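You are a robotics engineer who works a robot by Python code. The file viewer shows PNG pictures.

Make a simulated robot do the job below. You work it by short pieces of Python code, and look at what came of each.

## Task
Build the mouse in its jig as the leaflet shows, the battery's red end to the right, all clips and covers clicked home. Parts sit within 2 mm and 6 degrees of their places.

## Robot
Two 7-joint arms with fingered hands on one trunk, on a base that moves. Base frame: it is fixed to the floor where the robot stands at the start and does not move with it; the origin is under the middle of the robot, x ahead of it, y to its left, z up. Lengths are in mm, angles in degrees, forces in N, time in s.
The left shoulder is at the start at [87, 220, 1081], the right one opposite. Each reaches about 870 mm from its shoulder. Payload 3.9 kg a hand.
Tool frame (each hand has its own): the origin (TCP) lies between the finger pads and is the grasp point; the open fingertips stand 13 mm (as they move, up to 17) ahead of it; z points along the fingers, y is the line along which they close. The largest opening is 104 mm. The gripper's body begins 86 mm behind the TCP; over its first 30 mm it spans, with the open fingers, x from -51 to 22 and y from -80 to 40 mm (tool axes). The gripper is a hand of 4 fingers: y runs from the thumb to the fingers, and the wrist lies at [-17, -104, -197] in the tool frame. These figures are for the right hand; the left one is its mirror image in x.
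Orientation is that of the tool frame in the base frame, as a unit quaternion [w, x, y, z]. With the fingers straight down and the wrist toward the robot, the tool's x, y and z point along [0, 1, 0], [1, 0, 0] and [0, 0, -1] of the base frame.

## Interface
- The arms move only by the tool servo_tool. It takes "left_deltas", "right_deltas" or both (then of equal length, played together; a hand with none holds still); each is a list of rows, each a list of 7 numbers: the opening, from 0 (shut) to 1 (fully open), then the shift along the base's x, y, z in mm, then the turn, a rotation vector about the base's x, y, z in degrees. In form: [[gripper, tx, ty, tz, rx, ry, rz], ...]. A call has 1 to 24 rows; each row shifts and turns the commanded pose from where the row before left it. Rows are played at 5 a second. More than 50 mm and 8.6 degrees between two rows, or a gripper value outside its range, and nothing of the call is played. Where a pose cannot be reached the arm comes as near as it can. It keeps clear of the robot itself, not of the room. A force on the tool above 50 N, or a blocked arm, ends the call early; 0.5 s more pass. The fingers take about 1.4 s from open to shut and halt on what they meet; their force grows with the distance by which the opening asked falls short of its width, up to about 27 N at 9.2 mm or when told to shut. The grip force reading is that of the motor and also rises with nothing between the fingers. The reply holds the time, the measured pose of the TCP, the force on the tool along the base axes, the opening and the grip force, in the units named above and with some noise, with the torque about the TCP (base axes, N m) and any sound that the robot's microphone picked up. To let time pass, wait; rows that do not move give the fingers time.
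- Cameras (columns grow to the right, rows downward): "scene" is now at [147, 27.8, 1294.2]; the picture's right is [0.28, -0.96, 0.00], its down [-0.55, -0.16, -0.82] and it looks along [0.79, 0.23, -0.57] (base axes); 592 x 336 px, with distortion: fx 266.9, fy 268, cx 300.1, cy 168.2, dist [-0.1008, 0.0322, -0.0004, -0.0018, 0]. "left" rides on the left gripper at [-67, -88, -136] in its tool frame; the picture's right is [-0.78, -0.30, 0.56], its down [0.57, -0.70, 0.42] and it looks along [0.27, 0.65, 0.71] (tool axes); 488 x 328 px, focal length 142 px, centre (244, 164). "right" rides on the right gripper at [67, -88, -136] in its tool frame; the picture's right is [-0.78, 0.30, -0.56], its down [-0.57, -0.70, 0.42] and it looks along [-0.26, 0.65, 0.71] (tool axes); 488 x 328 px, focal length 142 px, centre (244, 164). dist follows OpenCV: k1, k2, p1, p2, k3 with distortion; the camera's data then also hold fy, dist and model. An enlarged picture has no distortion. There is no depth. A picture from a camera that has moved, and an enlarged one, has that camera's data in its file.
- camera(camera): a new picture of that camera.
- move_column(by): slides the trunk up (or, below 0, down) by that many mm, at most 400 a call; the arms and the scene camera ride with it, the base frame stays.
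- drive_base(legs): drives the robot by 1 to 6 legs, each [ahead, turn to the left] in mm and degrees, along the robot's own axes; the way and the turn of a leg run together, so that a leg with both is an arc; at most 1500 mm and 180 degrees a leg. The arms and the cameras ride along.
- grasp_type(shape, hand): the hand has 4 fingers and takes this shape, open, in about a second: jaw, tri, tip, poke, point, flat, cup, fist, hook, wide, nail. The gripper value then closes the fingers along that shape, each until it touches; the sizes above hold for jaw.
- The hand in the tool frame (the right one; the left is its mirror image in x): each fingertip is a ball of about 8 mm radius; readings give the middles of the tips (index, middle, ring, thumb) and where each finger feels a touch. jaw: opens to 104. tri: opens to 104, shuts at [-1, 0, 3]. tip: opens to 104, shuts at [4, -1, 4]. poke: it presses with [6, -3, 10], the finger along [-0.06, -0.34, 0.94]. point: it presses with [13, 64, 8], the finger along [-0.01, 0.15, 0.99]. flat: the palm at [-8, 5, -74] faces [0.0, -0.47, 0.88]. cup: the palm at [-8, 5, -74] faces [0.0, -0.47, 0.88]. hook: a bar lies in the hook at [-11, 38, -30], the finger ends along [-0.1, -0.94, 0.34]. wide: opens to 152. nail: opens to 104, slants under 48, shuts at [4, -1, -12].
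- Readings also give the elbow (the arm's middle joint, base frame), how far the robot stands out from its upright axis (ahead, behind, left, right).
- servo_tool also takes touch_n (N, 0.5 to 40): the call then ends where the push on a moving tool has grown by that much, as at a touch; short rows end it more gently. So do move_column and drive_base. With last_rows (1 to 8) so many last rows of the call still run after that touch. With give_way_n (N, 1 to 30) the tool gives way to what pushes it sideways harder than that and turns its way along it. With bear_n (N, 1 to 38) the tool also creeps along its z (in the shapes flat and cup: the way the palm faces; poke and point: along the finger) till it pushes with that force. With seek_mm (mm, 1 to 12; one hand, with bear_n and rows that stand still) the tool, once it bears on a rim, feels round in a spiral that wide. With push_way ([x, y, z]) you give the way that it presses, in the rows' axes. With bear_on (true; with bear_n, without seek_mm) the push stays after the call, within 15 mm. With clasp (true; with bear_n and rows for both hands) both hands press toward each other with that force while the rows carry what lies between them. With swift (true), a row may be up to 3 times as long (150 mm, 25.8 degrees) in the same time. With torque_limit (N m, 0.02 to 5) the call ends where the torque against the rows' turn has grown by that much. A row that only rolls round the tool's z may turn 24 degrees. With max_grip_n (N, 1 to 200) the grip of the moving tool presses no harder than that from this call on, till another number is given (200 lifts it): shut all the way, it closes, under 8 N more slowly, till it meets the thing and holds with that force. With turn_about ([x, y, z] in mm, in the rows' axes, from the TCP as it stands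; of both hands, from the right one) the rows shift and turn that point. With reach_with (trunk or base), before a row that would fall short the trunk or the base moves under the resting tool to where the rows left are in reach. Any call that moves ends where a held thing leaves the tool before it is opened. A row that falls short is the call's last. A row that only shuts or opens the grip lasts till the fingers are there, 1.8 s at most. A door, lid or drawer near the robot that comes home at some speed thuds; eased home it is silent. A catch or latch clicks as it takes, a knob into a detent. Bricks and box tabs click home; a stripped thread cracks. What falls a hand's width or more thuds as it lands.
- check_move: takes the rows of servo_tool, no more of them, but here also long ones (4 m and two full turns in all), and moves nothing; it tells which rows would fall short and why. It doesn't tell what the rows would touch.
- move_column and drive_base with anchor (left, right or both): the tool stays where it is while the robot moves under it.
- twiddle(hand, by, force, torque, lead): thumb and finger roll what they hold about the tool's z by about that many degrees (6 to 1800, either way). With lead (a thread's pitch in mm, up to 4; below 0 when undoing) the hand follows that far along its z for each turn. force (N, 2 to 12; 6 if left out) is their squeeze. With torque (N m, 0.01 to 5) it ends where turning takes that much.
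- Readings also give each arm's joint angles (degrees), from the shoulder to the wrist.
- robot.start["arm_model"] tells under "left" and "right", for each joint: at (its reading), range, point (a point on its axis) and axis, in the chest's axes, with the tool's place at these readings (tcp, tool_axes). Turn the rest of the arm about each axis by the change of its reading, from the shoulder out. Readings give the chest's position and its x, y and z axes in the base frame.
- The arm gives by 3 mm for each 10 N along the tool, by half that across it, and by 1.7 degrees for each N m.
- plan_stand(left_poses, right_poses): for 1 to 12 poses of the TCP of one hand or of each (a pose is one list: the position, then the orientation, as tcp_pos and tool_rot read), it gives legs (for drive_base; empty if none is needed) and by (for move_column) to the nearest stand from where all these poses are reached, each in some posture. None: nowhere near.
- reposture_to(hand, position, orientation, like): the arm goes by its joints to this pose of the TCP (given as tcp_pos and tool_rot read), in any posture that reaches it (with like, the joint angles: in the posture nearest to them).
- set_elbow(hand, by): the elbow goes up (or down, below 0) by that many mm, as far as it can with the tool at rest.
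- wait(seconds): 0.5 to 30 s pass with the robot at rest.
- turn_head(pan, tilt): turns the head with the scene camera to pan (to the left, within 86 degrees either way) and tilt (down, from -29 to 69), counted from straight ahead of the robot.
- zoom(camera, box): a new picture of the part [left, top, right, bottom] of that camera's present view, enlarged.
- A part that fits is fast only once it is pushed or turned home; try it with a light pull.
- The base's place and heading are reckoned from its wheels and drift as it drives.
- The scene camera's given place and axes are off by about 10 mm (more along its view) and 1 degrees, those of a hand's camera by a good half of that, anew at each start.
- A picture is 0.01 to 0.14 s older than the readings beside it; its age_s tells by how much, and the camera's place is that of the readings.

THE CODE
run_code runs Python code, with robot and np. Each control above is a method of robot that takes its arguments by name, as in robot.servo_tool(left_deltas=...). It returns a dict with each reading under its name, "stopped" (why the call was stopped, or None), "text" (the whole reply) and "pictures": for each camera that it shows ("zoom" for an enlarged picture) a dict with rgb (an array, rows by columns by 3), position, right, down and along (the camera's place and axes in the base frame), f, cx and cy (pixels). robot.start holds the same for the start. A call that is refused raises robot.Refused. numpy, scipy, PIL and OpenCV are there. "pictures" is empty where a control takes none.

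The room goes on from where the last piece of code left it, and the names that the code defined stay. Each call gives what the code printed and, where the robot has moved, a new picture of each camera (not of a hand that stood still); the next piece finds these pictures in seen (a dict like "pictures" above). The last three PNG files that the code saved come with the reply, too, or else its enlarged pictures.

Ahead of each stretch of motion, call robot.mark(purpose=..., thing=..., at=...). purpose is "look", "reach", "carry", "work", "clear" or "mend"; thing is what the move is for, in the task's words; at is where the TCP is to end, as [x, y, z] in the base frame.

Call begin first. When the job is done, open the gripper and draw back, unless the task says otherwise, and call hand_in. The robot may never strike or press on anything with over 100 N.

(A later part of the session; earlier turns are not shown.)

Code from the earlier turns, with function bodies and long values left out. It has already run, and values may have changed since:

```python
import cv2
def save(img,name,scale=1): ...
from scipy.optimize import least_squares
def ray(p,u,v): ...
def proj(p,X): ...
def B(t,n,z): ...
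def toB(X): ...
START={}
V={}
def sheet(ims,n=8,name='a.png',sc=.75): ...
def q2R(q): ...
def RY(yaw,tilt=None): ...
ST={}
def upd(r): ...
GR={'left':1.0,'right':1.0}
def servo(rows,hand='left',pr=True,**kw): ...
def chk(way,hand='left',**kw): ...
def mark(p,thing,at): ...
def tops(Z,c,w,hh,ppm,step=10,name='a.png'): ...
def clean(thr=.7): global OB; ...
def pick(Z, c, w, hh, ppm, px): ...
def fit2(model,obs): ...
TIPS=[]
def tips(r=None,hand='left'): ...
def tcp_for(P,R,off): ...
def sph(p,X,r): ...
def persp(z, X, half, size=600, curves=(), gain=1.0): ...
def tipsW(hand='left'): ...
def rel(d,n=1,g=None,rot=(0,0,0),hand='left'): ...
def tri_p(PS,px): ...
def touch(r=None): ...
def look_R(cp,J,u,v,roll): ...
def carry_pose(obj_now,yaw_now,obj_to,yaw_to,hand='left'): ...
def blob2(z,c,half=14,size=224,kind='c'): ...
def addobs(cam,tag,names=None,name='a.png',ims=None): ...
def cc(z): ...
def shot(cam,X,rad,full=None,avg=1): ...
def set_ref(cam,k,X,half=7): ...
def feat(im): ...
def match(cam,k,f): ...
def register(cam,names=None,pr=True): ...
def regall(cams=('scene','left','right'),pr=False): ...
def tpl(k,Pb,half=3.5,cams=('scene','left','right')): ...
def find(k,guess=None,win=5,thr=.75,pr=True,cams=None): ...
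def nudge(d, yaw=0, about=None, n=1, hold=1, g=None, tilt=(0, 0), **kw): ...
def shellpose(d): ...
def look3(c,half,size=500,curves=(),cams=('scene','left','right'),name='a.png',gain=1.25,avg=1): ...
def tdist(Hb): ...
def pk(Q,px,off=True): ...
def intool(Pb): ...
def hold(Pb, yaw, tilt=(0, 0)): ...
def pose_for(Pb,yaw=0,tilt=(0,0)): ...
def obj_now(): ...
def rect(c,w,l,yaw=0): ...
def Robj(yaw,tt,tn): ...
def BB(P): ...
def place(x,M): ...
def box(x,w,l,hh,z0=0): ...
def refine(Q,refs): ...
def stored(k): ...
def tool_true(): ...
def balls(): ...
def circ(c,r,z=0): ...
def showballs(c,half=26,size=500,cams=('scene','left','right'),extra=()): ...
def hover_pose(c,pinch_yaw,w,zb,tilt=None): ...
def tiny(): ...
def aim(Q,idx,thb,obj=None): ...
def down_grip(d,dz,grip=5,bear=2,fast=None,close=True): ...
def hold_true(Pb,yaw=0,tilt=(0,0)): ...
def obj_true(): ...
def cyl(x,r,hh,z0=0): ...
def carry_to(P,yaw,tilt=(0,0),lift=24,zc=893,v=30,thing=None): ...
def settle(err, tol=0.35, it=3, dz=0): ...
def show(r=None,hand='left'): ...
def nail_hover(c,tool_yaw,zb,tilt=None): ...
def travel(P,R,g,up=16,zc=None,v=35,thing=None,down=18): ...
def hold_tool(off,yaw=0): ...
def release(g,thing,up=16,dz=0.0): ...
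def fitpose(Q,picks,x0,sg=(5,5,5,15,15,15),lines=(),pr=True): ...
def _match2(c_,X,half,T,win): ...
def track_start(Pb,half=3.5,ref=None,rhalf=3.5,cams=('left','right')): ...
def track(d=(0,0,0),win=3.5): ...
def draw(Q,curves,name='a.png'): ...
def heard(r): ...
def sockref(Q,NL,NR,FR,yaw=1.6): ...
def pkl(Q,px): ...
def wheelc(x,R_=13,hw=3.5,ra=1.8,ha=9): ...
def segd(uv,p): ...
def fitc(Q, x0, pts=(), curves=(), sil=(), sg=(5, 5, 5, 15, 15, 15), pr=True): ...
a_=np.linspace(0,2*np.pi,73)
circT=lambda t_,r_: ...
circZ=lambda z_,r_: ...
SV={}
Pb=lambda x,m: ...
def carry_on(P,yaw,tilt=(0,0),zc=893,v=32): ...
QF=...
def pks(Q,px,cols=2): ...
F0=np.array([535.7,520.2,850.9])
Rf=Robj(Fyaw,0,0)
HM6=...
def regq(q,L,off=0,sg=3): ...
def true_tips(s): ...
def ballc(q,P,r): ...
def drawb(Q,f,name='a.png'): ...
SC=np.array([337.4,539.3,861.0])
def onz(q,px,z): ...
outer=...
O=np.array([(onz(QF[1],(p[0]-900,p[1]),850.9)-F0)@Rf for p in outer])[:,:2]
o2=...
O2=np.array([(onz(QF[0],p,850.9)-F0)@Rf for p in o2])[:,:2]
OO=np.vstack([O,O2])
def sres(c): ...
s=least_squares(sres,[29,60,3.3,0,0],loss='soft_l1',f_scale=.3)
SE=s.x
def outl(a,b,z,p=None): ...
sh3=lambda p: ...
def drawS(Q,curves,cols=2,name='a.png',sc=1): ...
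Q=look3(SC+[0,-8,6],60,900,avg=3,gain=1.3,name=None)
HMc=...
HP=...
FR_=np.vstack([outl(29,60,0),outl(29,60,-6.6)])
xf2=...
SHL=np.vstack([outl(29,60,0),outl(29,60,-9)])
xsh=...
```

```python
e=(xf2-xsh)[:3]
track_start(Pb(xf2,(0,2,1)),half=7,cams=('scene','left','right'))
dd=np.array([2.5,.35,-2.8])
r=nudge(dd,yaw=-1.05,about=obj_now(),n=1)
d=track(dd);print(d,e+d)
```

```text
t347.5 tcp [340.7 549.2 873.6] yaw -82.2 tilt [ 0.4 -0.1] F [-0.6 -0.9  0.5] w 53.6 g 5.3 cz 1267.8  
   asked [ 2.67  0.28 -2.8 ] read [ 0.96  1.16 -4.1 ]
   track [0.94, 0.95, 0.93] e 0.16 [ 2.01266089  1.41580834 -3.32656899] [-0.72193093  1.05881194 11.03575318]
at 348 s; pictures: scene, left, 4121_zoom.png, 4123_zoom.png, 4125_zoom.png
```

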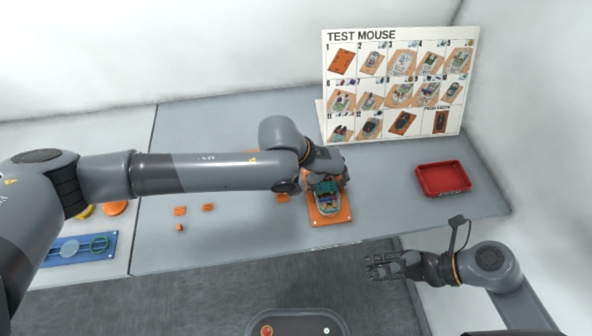

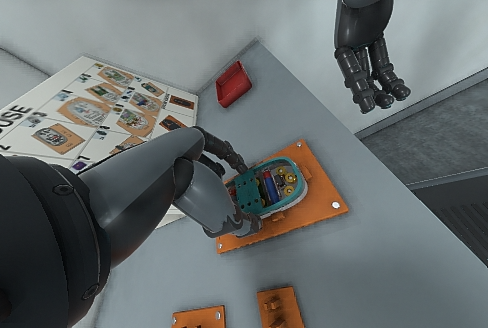

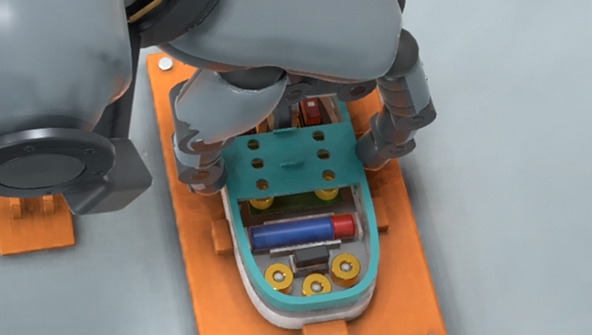

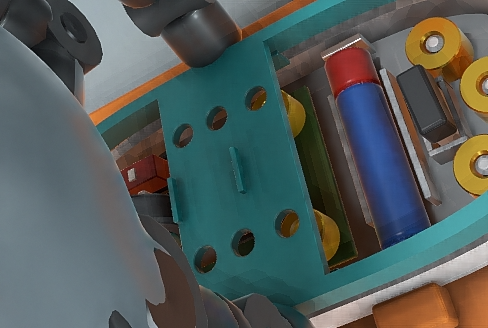

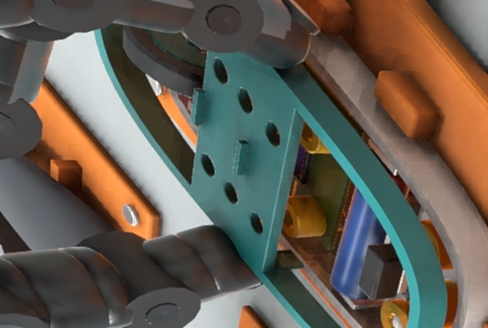

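```python
r=servo(rel((.7,-1.0,0),1)+rel((0,0,0),1)+rel((0,0,-6),8),touch_n=2.5);touch();heard(r)
d=track((.7,-1,-2.5));print(d,e+d)
Q=look3(SC+[0,-8,6],60,900,avg=2,gain=1.3,name=None)
drawS(Q,[])
```

```text
t350.3 tcp [342.3 548.6 868.1] yaw -82.3 tilt [ 0.5 -0. ] F [-0.8  0.7 -0.4] w 52.2 g 4.9 cz 1267.8 STOP stopped in row 10 (left hand): the force on the tool changed by as much as  ['heard: snap']
['left_touch: [[-9.5, 26.5, 4.0], -, -, [-0.3, -31.0, 2.1]]']
HEARD: ['heard: snap']
   track [0.81, 0.9, 0.76] e 0.12 [ 3.46683299  0.18675831 -7.59373745] [ 0.73224117 -0.17023808  6.76858473]
at 350 s; pictures: scene, left, a.png
```

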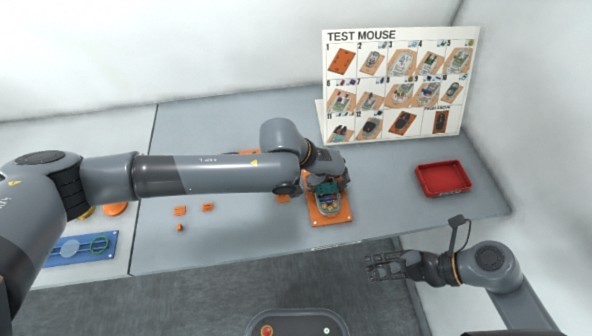

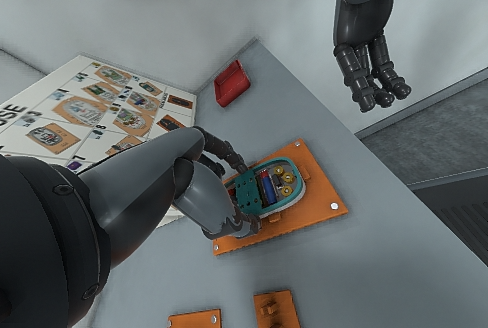

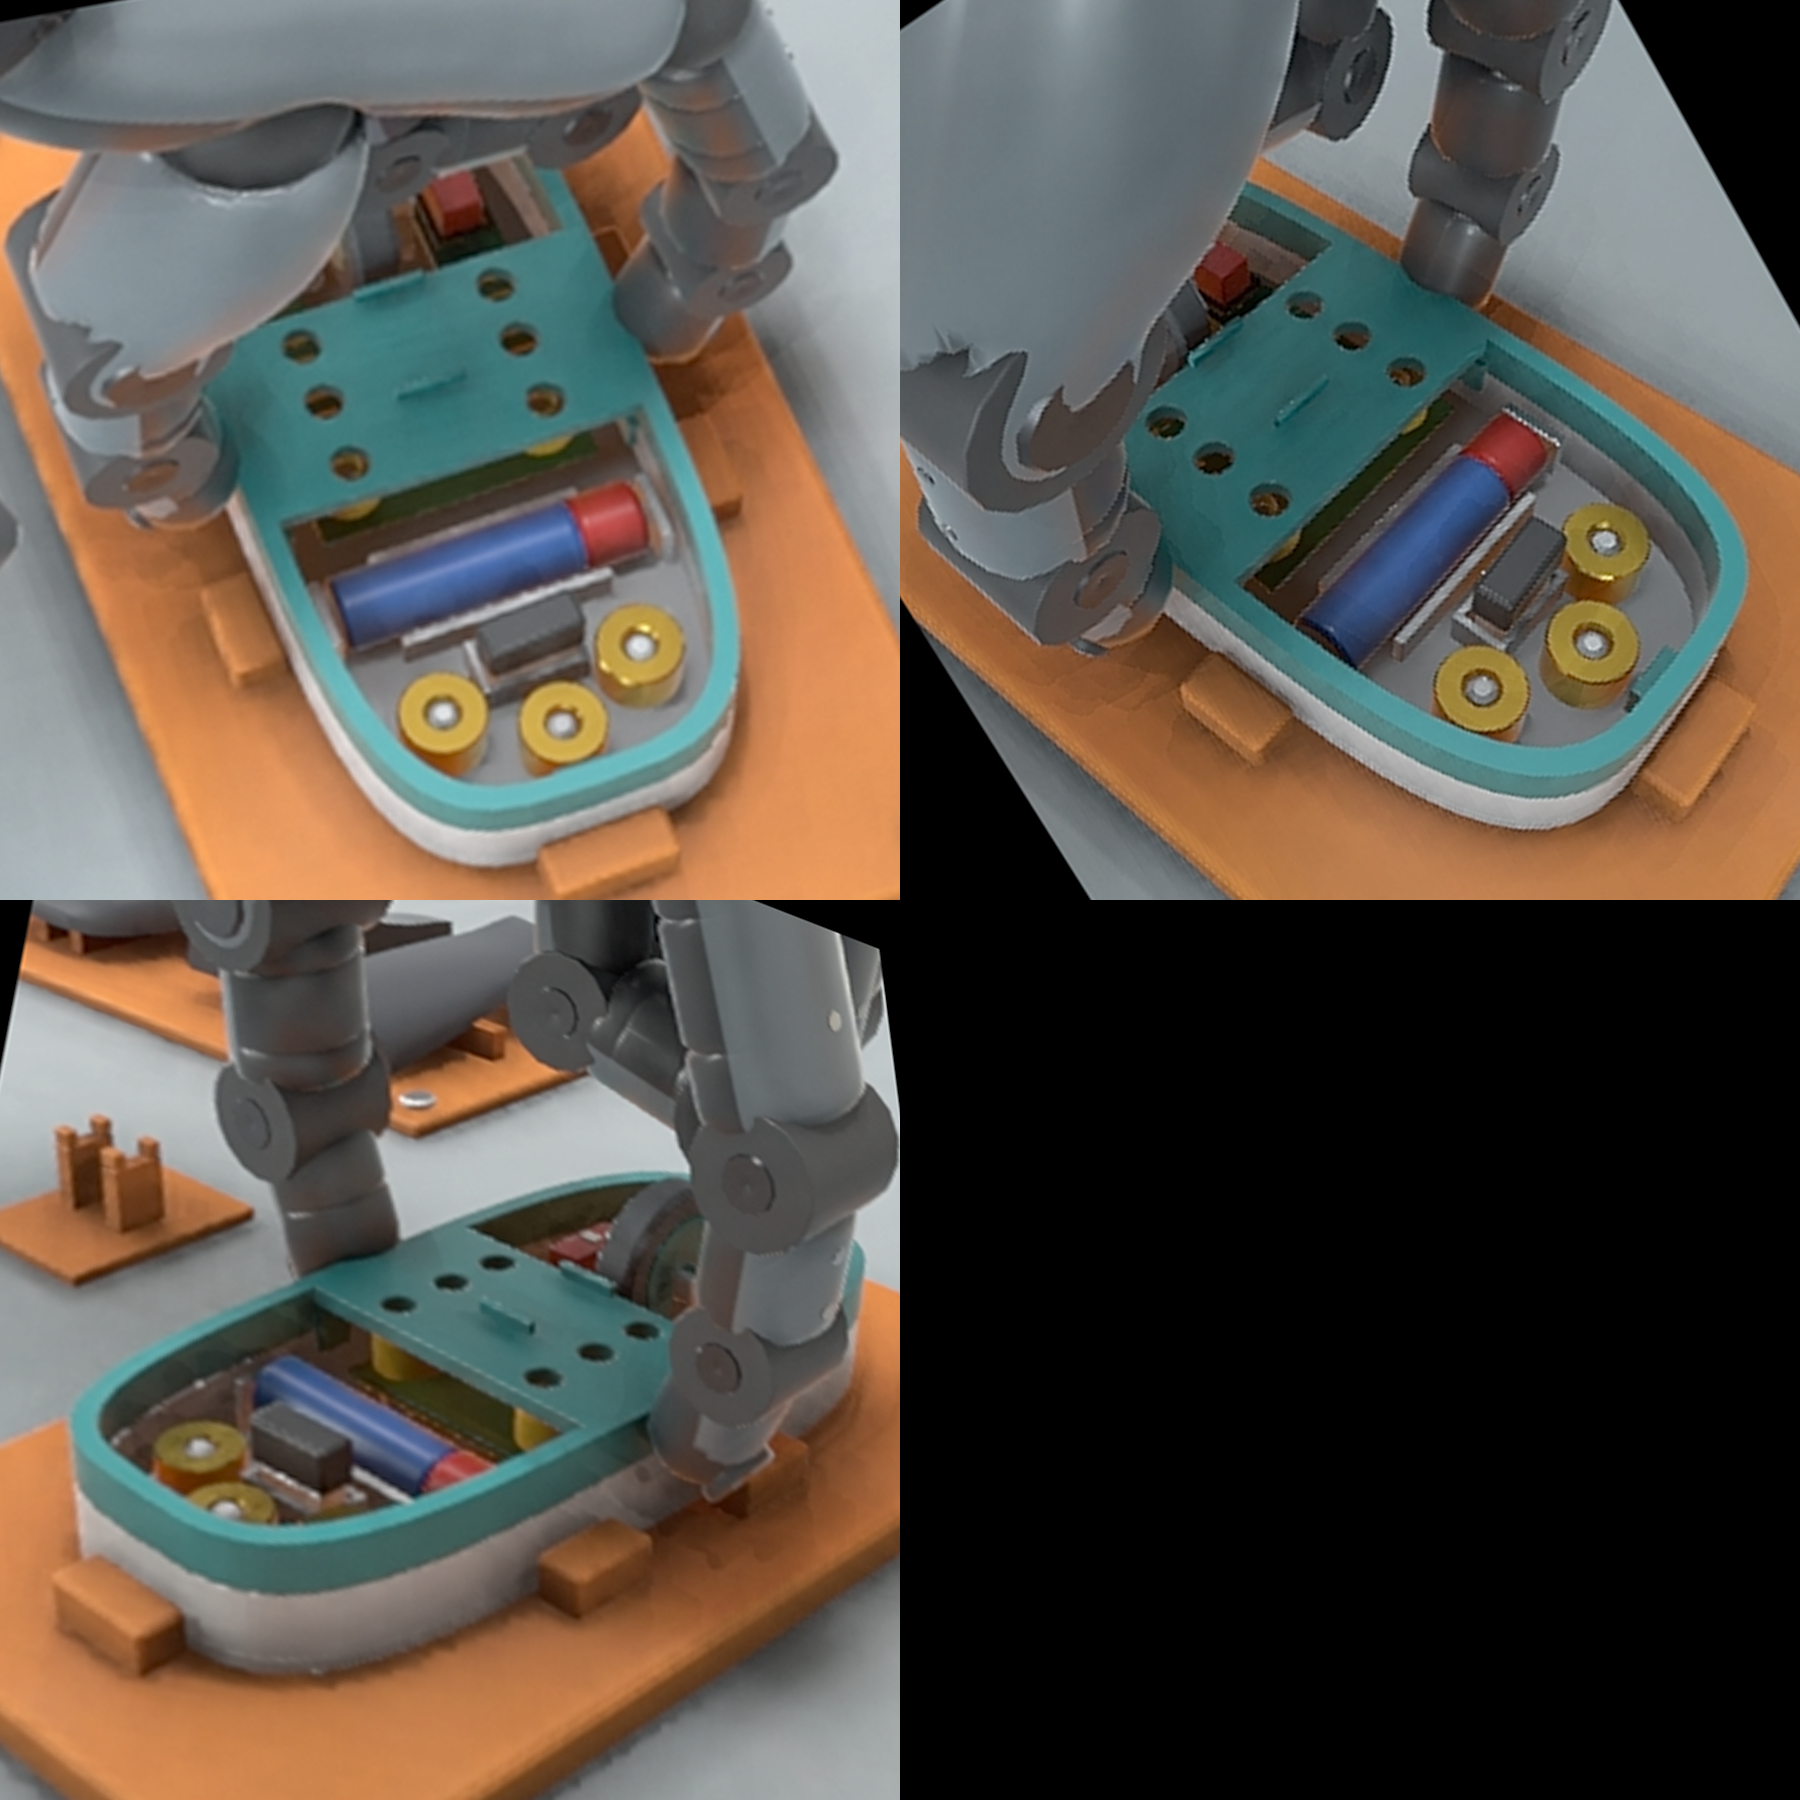

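```python
mark('work','frame',ST['left'][0]+[0,0,-1])
r=servo(rel((0,0,-4.5),6),touch_n=8);touch();heard(r)
d=track((0,0,0));print(d,e+d)
Cc=np.array([185,664,858.])
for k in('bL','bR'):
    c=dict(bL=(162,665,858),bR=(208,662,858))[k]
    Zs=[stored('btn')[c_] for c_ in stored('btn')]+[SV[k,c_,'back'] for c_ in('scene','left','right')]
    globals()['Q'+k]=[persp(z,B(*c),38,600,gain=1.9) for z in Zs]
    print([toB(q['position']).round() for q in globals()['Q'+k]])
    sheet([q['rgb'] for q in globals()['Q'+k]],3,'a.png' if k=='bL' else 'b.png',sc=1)
z=robot.zoom(camera='scene',box=[322,112,372,146]);im=z['pictures']['zoom']['rgb'];save(cv2.resize(im,None,fx=2,fy=2,interpolation=cv2.INTER_CUBIC),'c.png')
```

```text
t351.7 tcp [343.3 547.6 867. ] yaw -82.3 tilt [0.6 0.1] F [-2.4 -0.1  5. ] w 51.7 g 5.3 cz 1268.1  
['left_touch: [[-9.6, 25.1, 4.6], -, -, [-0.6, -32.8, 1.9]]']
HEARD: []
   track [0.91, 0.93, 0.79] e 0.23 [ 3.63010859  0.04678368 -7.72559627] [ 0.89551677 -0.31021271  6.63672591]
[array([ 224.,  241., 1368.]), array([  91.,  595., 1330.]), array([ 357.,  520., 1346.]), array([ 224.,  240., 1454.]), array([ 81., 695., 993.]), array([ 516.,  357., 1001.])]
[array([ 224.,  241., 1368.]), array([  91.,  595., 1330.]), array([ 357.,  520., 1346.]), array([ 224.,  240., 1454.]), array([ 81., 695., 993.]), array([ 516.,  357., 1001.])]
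at 352 s; pictures: scene, a.png, b.png, c.png
```

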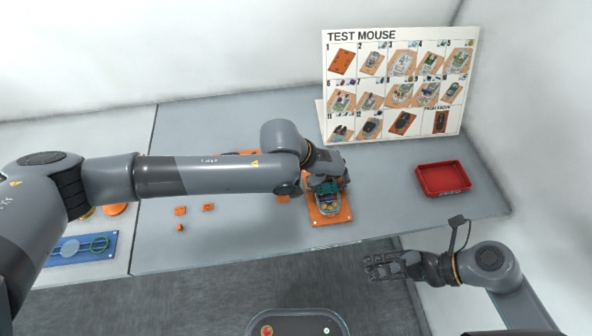

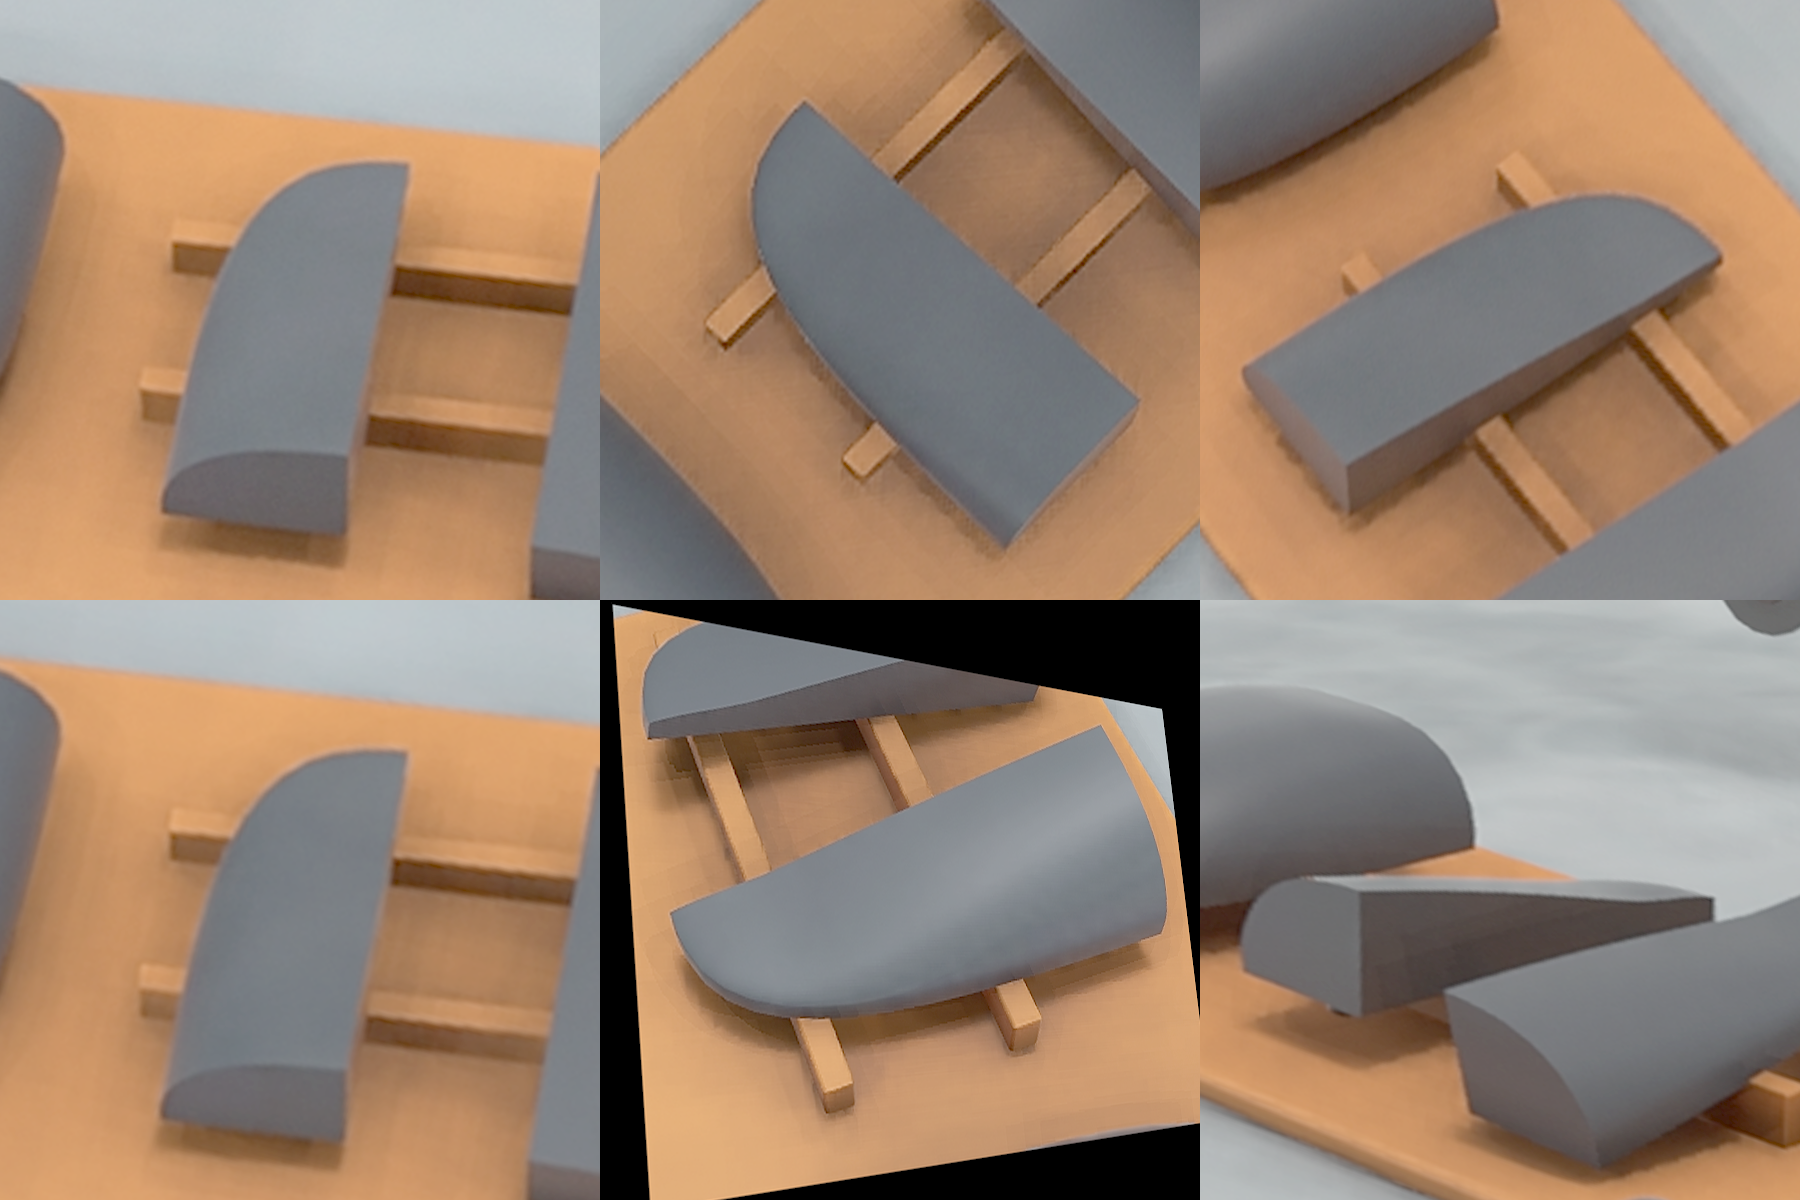

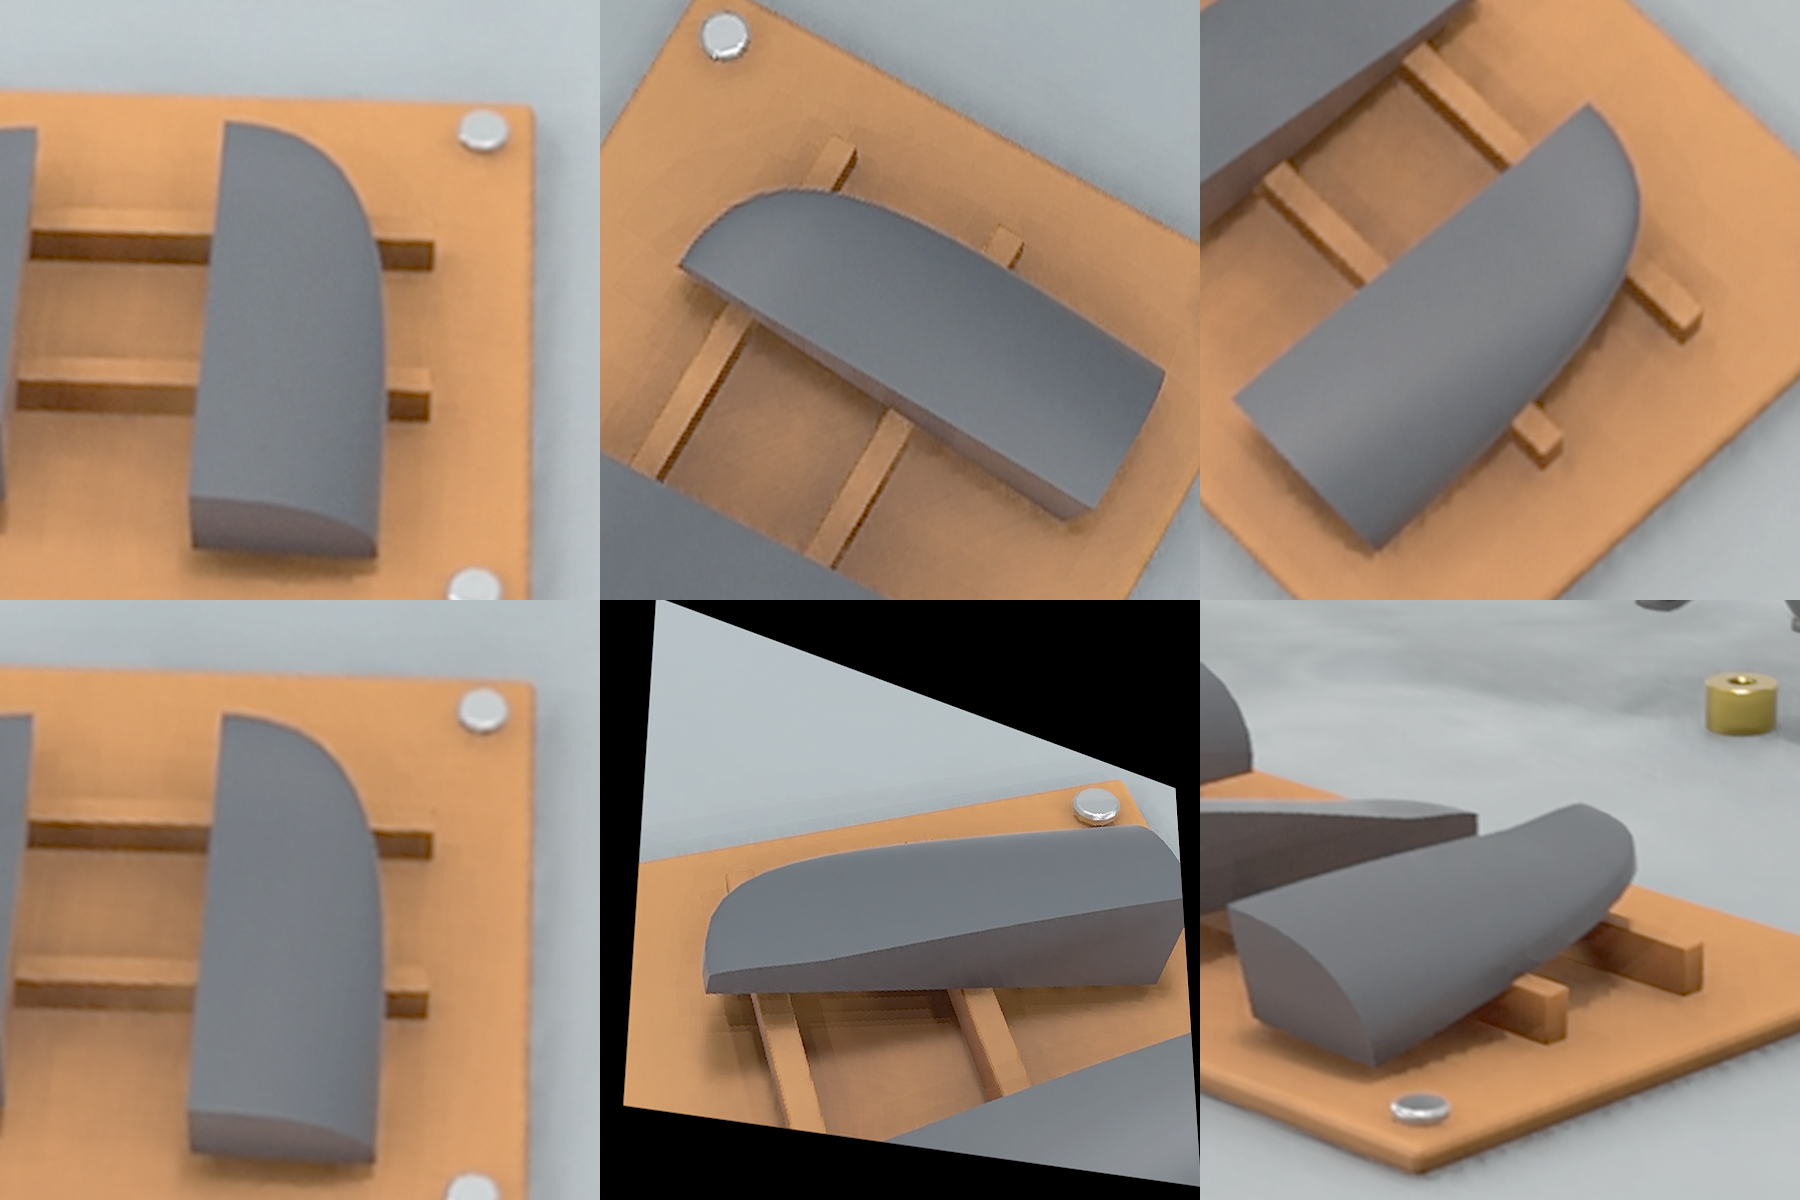

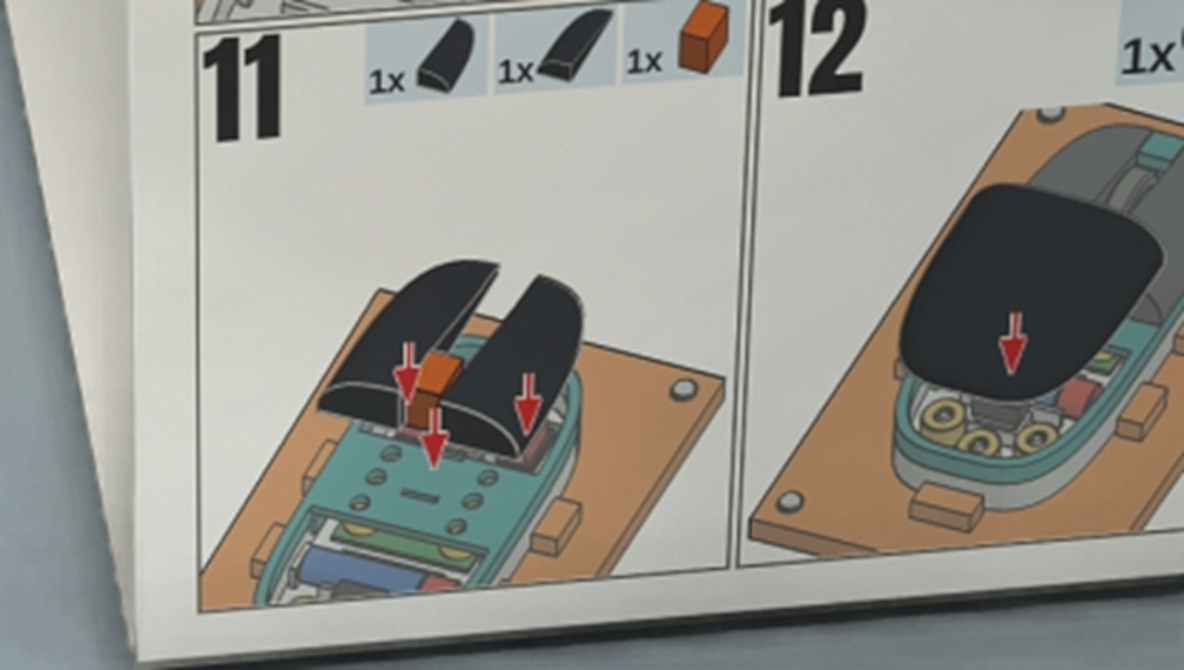

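```python
BL=dict(RIT=[(347,457),(539,402),(147,465),(345,471),(501,126),(161,291)],RIB=[(345,535),None,(150,515),(343,541),None,(164,417)],ROB=[(162,513),(406,549),None,(161,517),(561,334),(46,373)],NIT=[(410,164),(205,100),(521,256),(406,152),(70,313),(514,298)],NIB=[None,None,(521,266),None,None,(513,321)],peg=[None,None,None,None,None,(144,416)],
 railN=[(141,392),(106,323+140),None,(139,388),(415,425),None],railF=[(171,243),(106,323),None,(169,236),(226,489),None])
BR=dict(RIT=[(190,495),(489,510),(34,400),(188,509),(580,299),(28,308)],RIB=[(194,547),(463,519),None,(193,551),(558,384),(54,417)],ROB=[(377,559),None,(177,548),(375,563),None,(174,467)],NIT=[(224,121),(79,265),(388,103),(222,113),(108,374),(378,203)],
 railN=[(431,393),None,(347,456),(428,392),None,(347,398)],railF=[(434,242),None,(484,325),(432,233),None,(486,351)])
PBL={};PBR={}
for D,Qq,o in((BL,QbL,PBL),(BR,QbR,PBR)):
    for k,v in D.items():
        if sum(p is not None for p in v)>1:
            o[k],e_=pkl(Qq,v);print(k,o[k],e_)
    print()
z=robot.zoom(camera='scene',box=[384,104,462,140]);im=z['pictures']['zoom']['rgb'];save(cv2.resize(im,None,fx=2,fy=2,interpolation=cv2.INTER_CUBIC),'c.png')
Lc=np.array([560,720,930.])
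print([k for k in V if 'lea' in str(k)],list(START.keys())[:20])
```

```text
RIT [172.34 633.65 867.48] 0.46
RIB [172.2  633.93 851.58] 0.49
ROB [149.22 633.77 851.78] 0.37
NIT [172.37 692.61 854.95] 0.48
NIB [172.64 692.43 852.1 ] 0.08
railN [139.98 660.48 845.99] 12.66
railF [143.45 680.98 848.19] 1.47

RIT [195.7  628.05 861.37] 1.37
RIB [195.76 630.9  846.87] 0.52
ROB [218.59 630.26 846.68] 0.32
NIT [197.14 687.65 862.93] 0.32
railN [224.95 653.37 851.05] 0.55
railF [224.67 678.51 850.98] 0.32

[] [('scene', 'jig'), ('scene', 'shell'), ('scene', 'frame'), ('scene', 'btn'), ('scene', 'cover'), ('scene', 'pcb'), ('scene', 'wheel'), ('scene', 'dong'), ('scene', 'mid'), ('scene', 'bat'), ('left', 'jig'), ('left', 'shell'), ('left', 'frame'), ('left', 'btn'), ('left', 'cover'), ('left', 'pcb'), ('left', 'wheel'), ('left', 'dong'), ('left', 'mid'), ('right', 'jig')]
at 352 s; pictures: c.png
```

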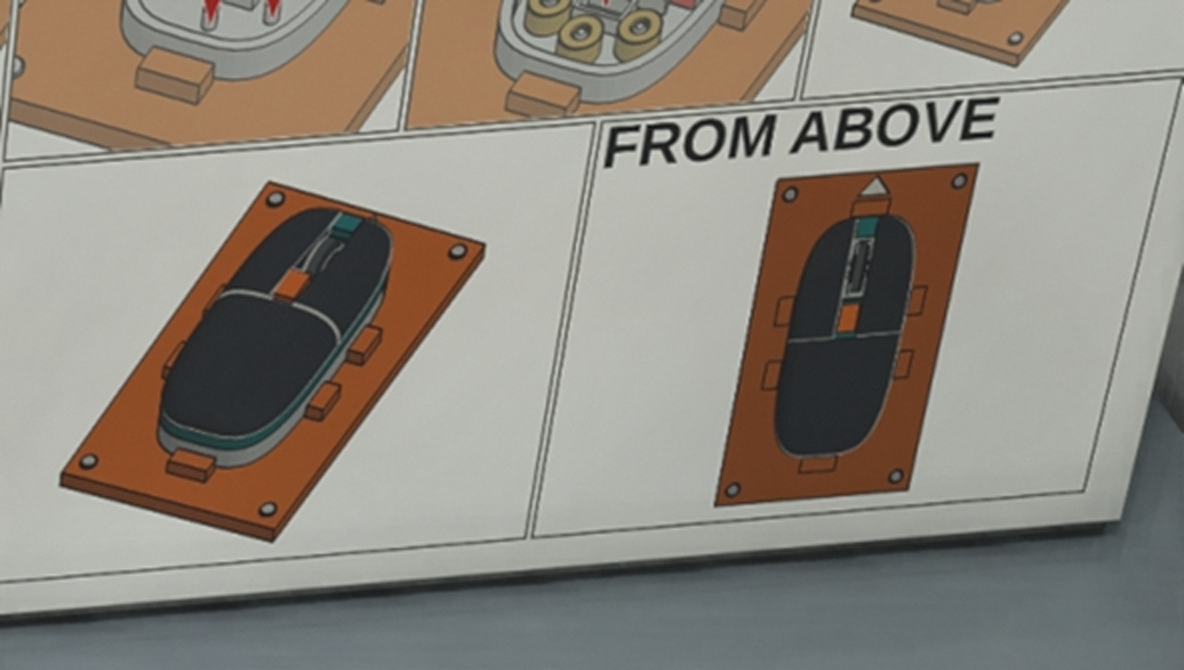

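```python
for w,i,t in TIPS:
    if w>30: print(w,i,t)
r0=robot.check_move(left_deltas=[[.5,0,0,1,0,0,0]]);print(r0['text'][:600])
tiny()
```

```text
72.4 [-11.1  42.1   5.2] [ -0.4 -44.    3.1]
71.2 [-11.8  41.6   4.4] [ -0.8 -45.2   2.5]
71.2 [-11.4  42.4   3.4] [ -0.8 -45.2   2.5]
71.2 [-11.4  42.4   3.4] [ -0.8 -45.2   2.5]
94.0 [-12.   54.9   3.7] [ -0.8 -57.1   1.5]
68.5 [-10.8  38.9   3.8] [  0.2 -42.9   2. ]
72.3 [-11.   42.5   4. ] [  0.2 -43.8   3.6]
63.2 [-9.9 37.3  3.9] [  0.  -40.6   3.5]
52.0 [-10.   31.6   3.8] [  0.5 -36.8   2.7]
52.0 [-10.   31.6   3.8] [  0.5 -36.8   2.7]
46.4 [ -9.8  30.4 -11.9] [  1.1 -31.8 -13.5]
45.9 [-9.8 29.8  4.1] [  0.6 -32.1   3.4]
36.4 [ -8.8  24.9 -12.1] [ -0.4 -27.5 -12.6]
44.8 [-10.7  29.1 -12.4] [  0.3 -31.2 -12.2]
37.2 [-10.6  24.6 -12. ] [ -1.2 -28.1 -13.3]
36.9 [ -9.5  24.8 -12.3] [  0.4 -28.  -12.9]
94.2 [-12.2  53.9   3.7] [ -0.1 -60.6   0.7]
69.5 [-11.5  41.1   4.3] [ -0.1 -42.9   2.1]
69.6 [-11.5  41.1   4.3] [ -0.1 -42.9   2.1]
53.7 [-9.4 31.2  4.3] [  0.  -38.3   3.3]
53.6 [-9.4 31.2  4.3] [  0.  -38.3   3.3]
53.6 [-10.   31.    5.7] [  0.  -38.3   3.3]
every row is in reach
left fingertips at the last pose, as now bent (base frame): [[656.0, 55.0, 862.0], [646.0, 93.0, 922.0], [657.0, 109.0, 929.0], [613.0, 110.0, 864.0]]
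at 352 s; pictures: scene
```

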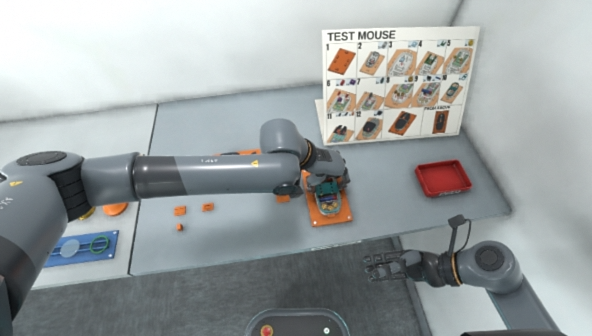

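```python
r=release(.66,'frame',dz=1.5)
R=RY(6);P=tcp_for((167.5,663.2,893),R,(-4.5,-2,-12.5))
p0,R0=ST['left']
chk([(p0+[0,0,35],R0,None),(P+[0,0,20],R,None),(P,R,None),(P-[0,0,32],R,None)])
P=P+[0,0,8]
r=travel(P,R,1.0,up=20,zc=908,thing='left button',down=8)
r=upd(robot.grasp_type(shape='nail',hand='left'));GR['left']=1;show();tips()
regall(('scene','right'))
QJ=look3(SC+[0,0,4],68,900,avg=3,gain=1.3,cams=('scene','right'),name='b.png')
r=servo(rel((0,0,-5),1,g=.75)+rel((0,0,-4),1,g=.58)+rel((0,0,0),1,g=.58));tips()
register('left',['tFR','tNR','tFL','tNL','jFL','jNL'])
Q=look3([165,663,872],52,900,avg=2,gain=1.7,cams=('left','right'))
```

```text
t353.4 tcp [343.4 547.6 866.5] yaw -82.3 tilt [ 0.5 -0. ] F [ 0.3  0.4 -0.5] w 70.4 g 0.1 cz 1267.9  
21 every row is in reach
left fingertips at the last pose, as now bent (base frame): [[652.0, 319.0, 844.0], [605.0, 303.0, 895.0], [589.0, 314.0, 903.0], [584.0, 266.0, 846.0]]
t356.9 tcp [161.6 666.  889.1] yaw 5.8 tilt [ 0.  -0.3] F [ 0.9 -0.1  0.5] w 99.4 g 0.0 cz 1267.8  
t357.8 tcp [161.8 665.1 888.9] yaw 5.6 tilt [-0.  -0.2] F [ 0.4 -0.3  0.5] w 99.4 g 0.0 cz 1267.8  
tool idx [-11.5  58.4   3.2] thb [  0.2 -60.8   1.1] | idx [167.5 724.4 885.5] thb [167.5 604.6 888. ] mid [167.49 664.47 886.75] pinch yaw 0.0
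t358.9 tcp [162.7 663.9 880.3] yaw 5.6 tilt [-0.  -0.2] F [-0.6 -0.4 -0.7] w 64.9 g 1.6 cz 1267.8  
tool idx [-10.   34.   -3.4] thb [ -0.7 -39.9   1.4] | idx [169.3 698.8 883.6] thb [167.3 624.3 879. ] mid [168.33 661.53 881.3 ] pinch yaw -1.6
left ['tFR', 'tNR', 'jFL'] max res 0.09 d [-0.03 -0.    0.   -2.05  0.16  0.52]
at 359 s; pictures: scene, left, b.png, a.png
```

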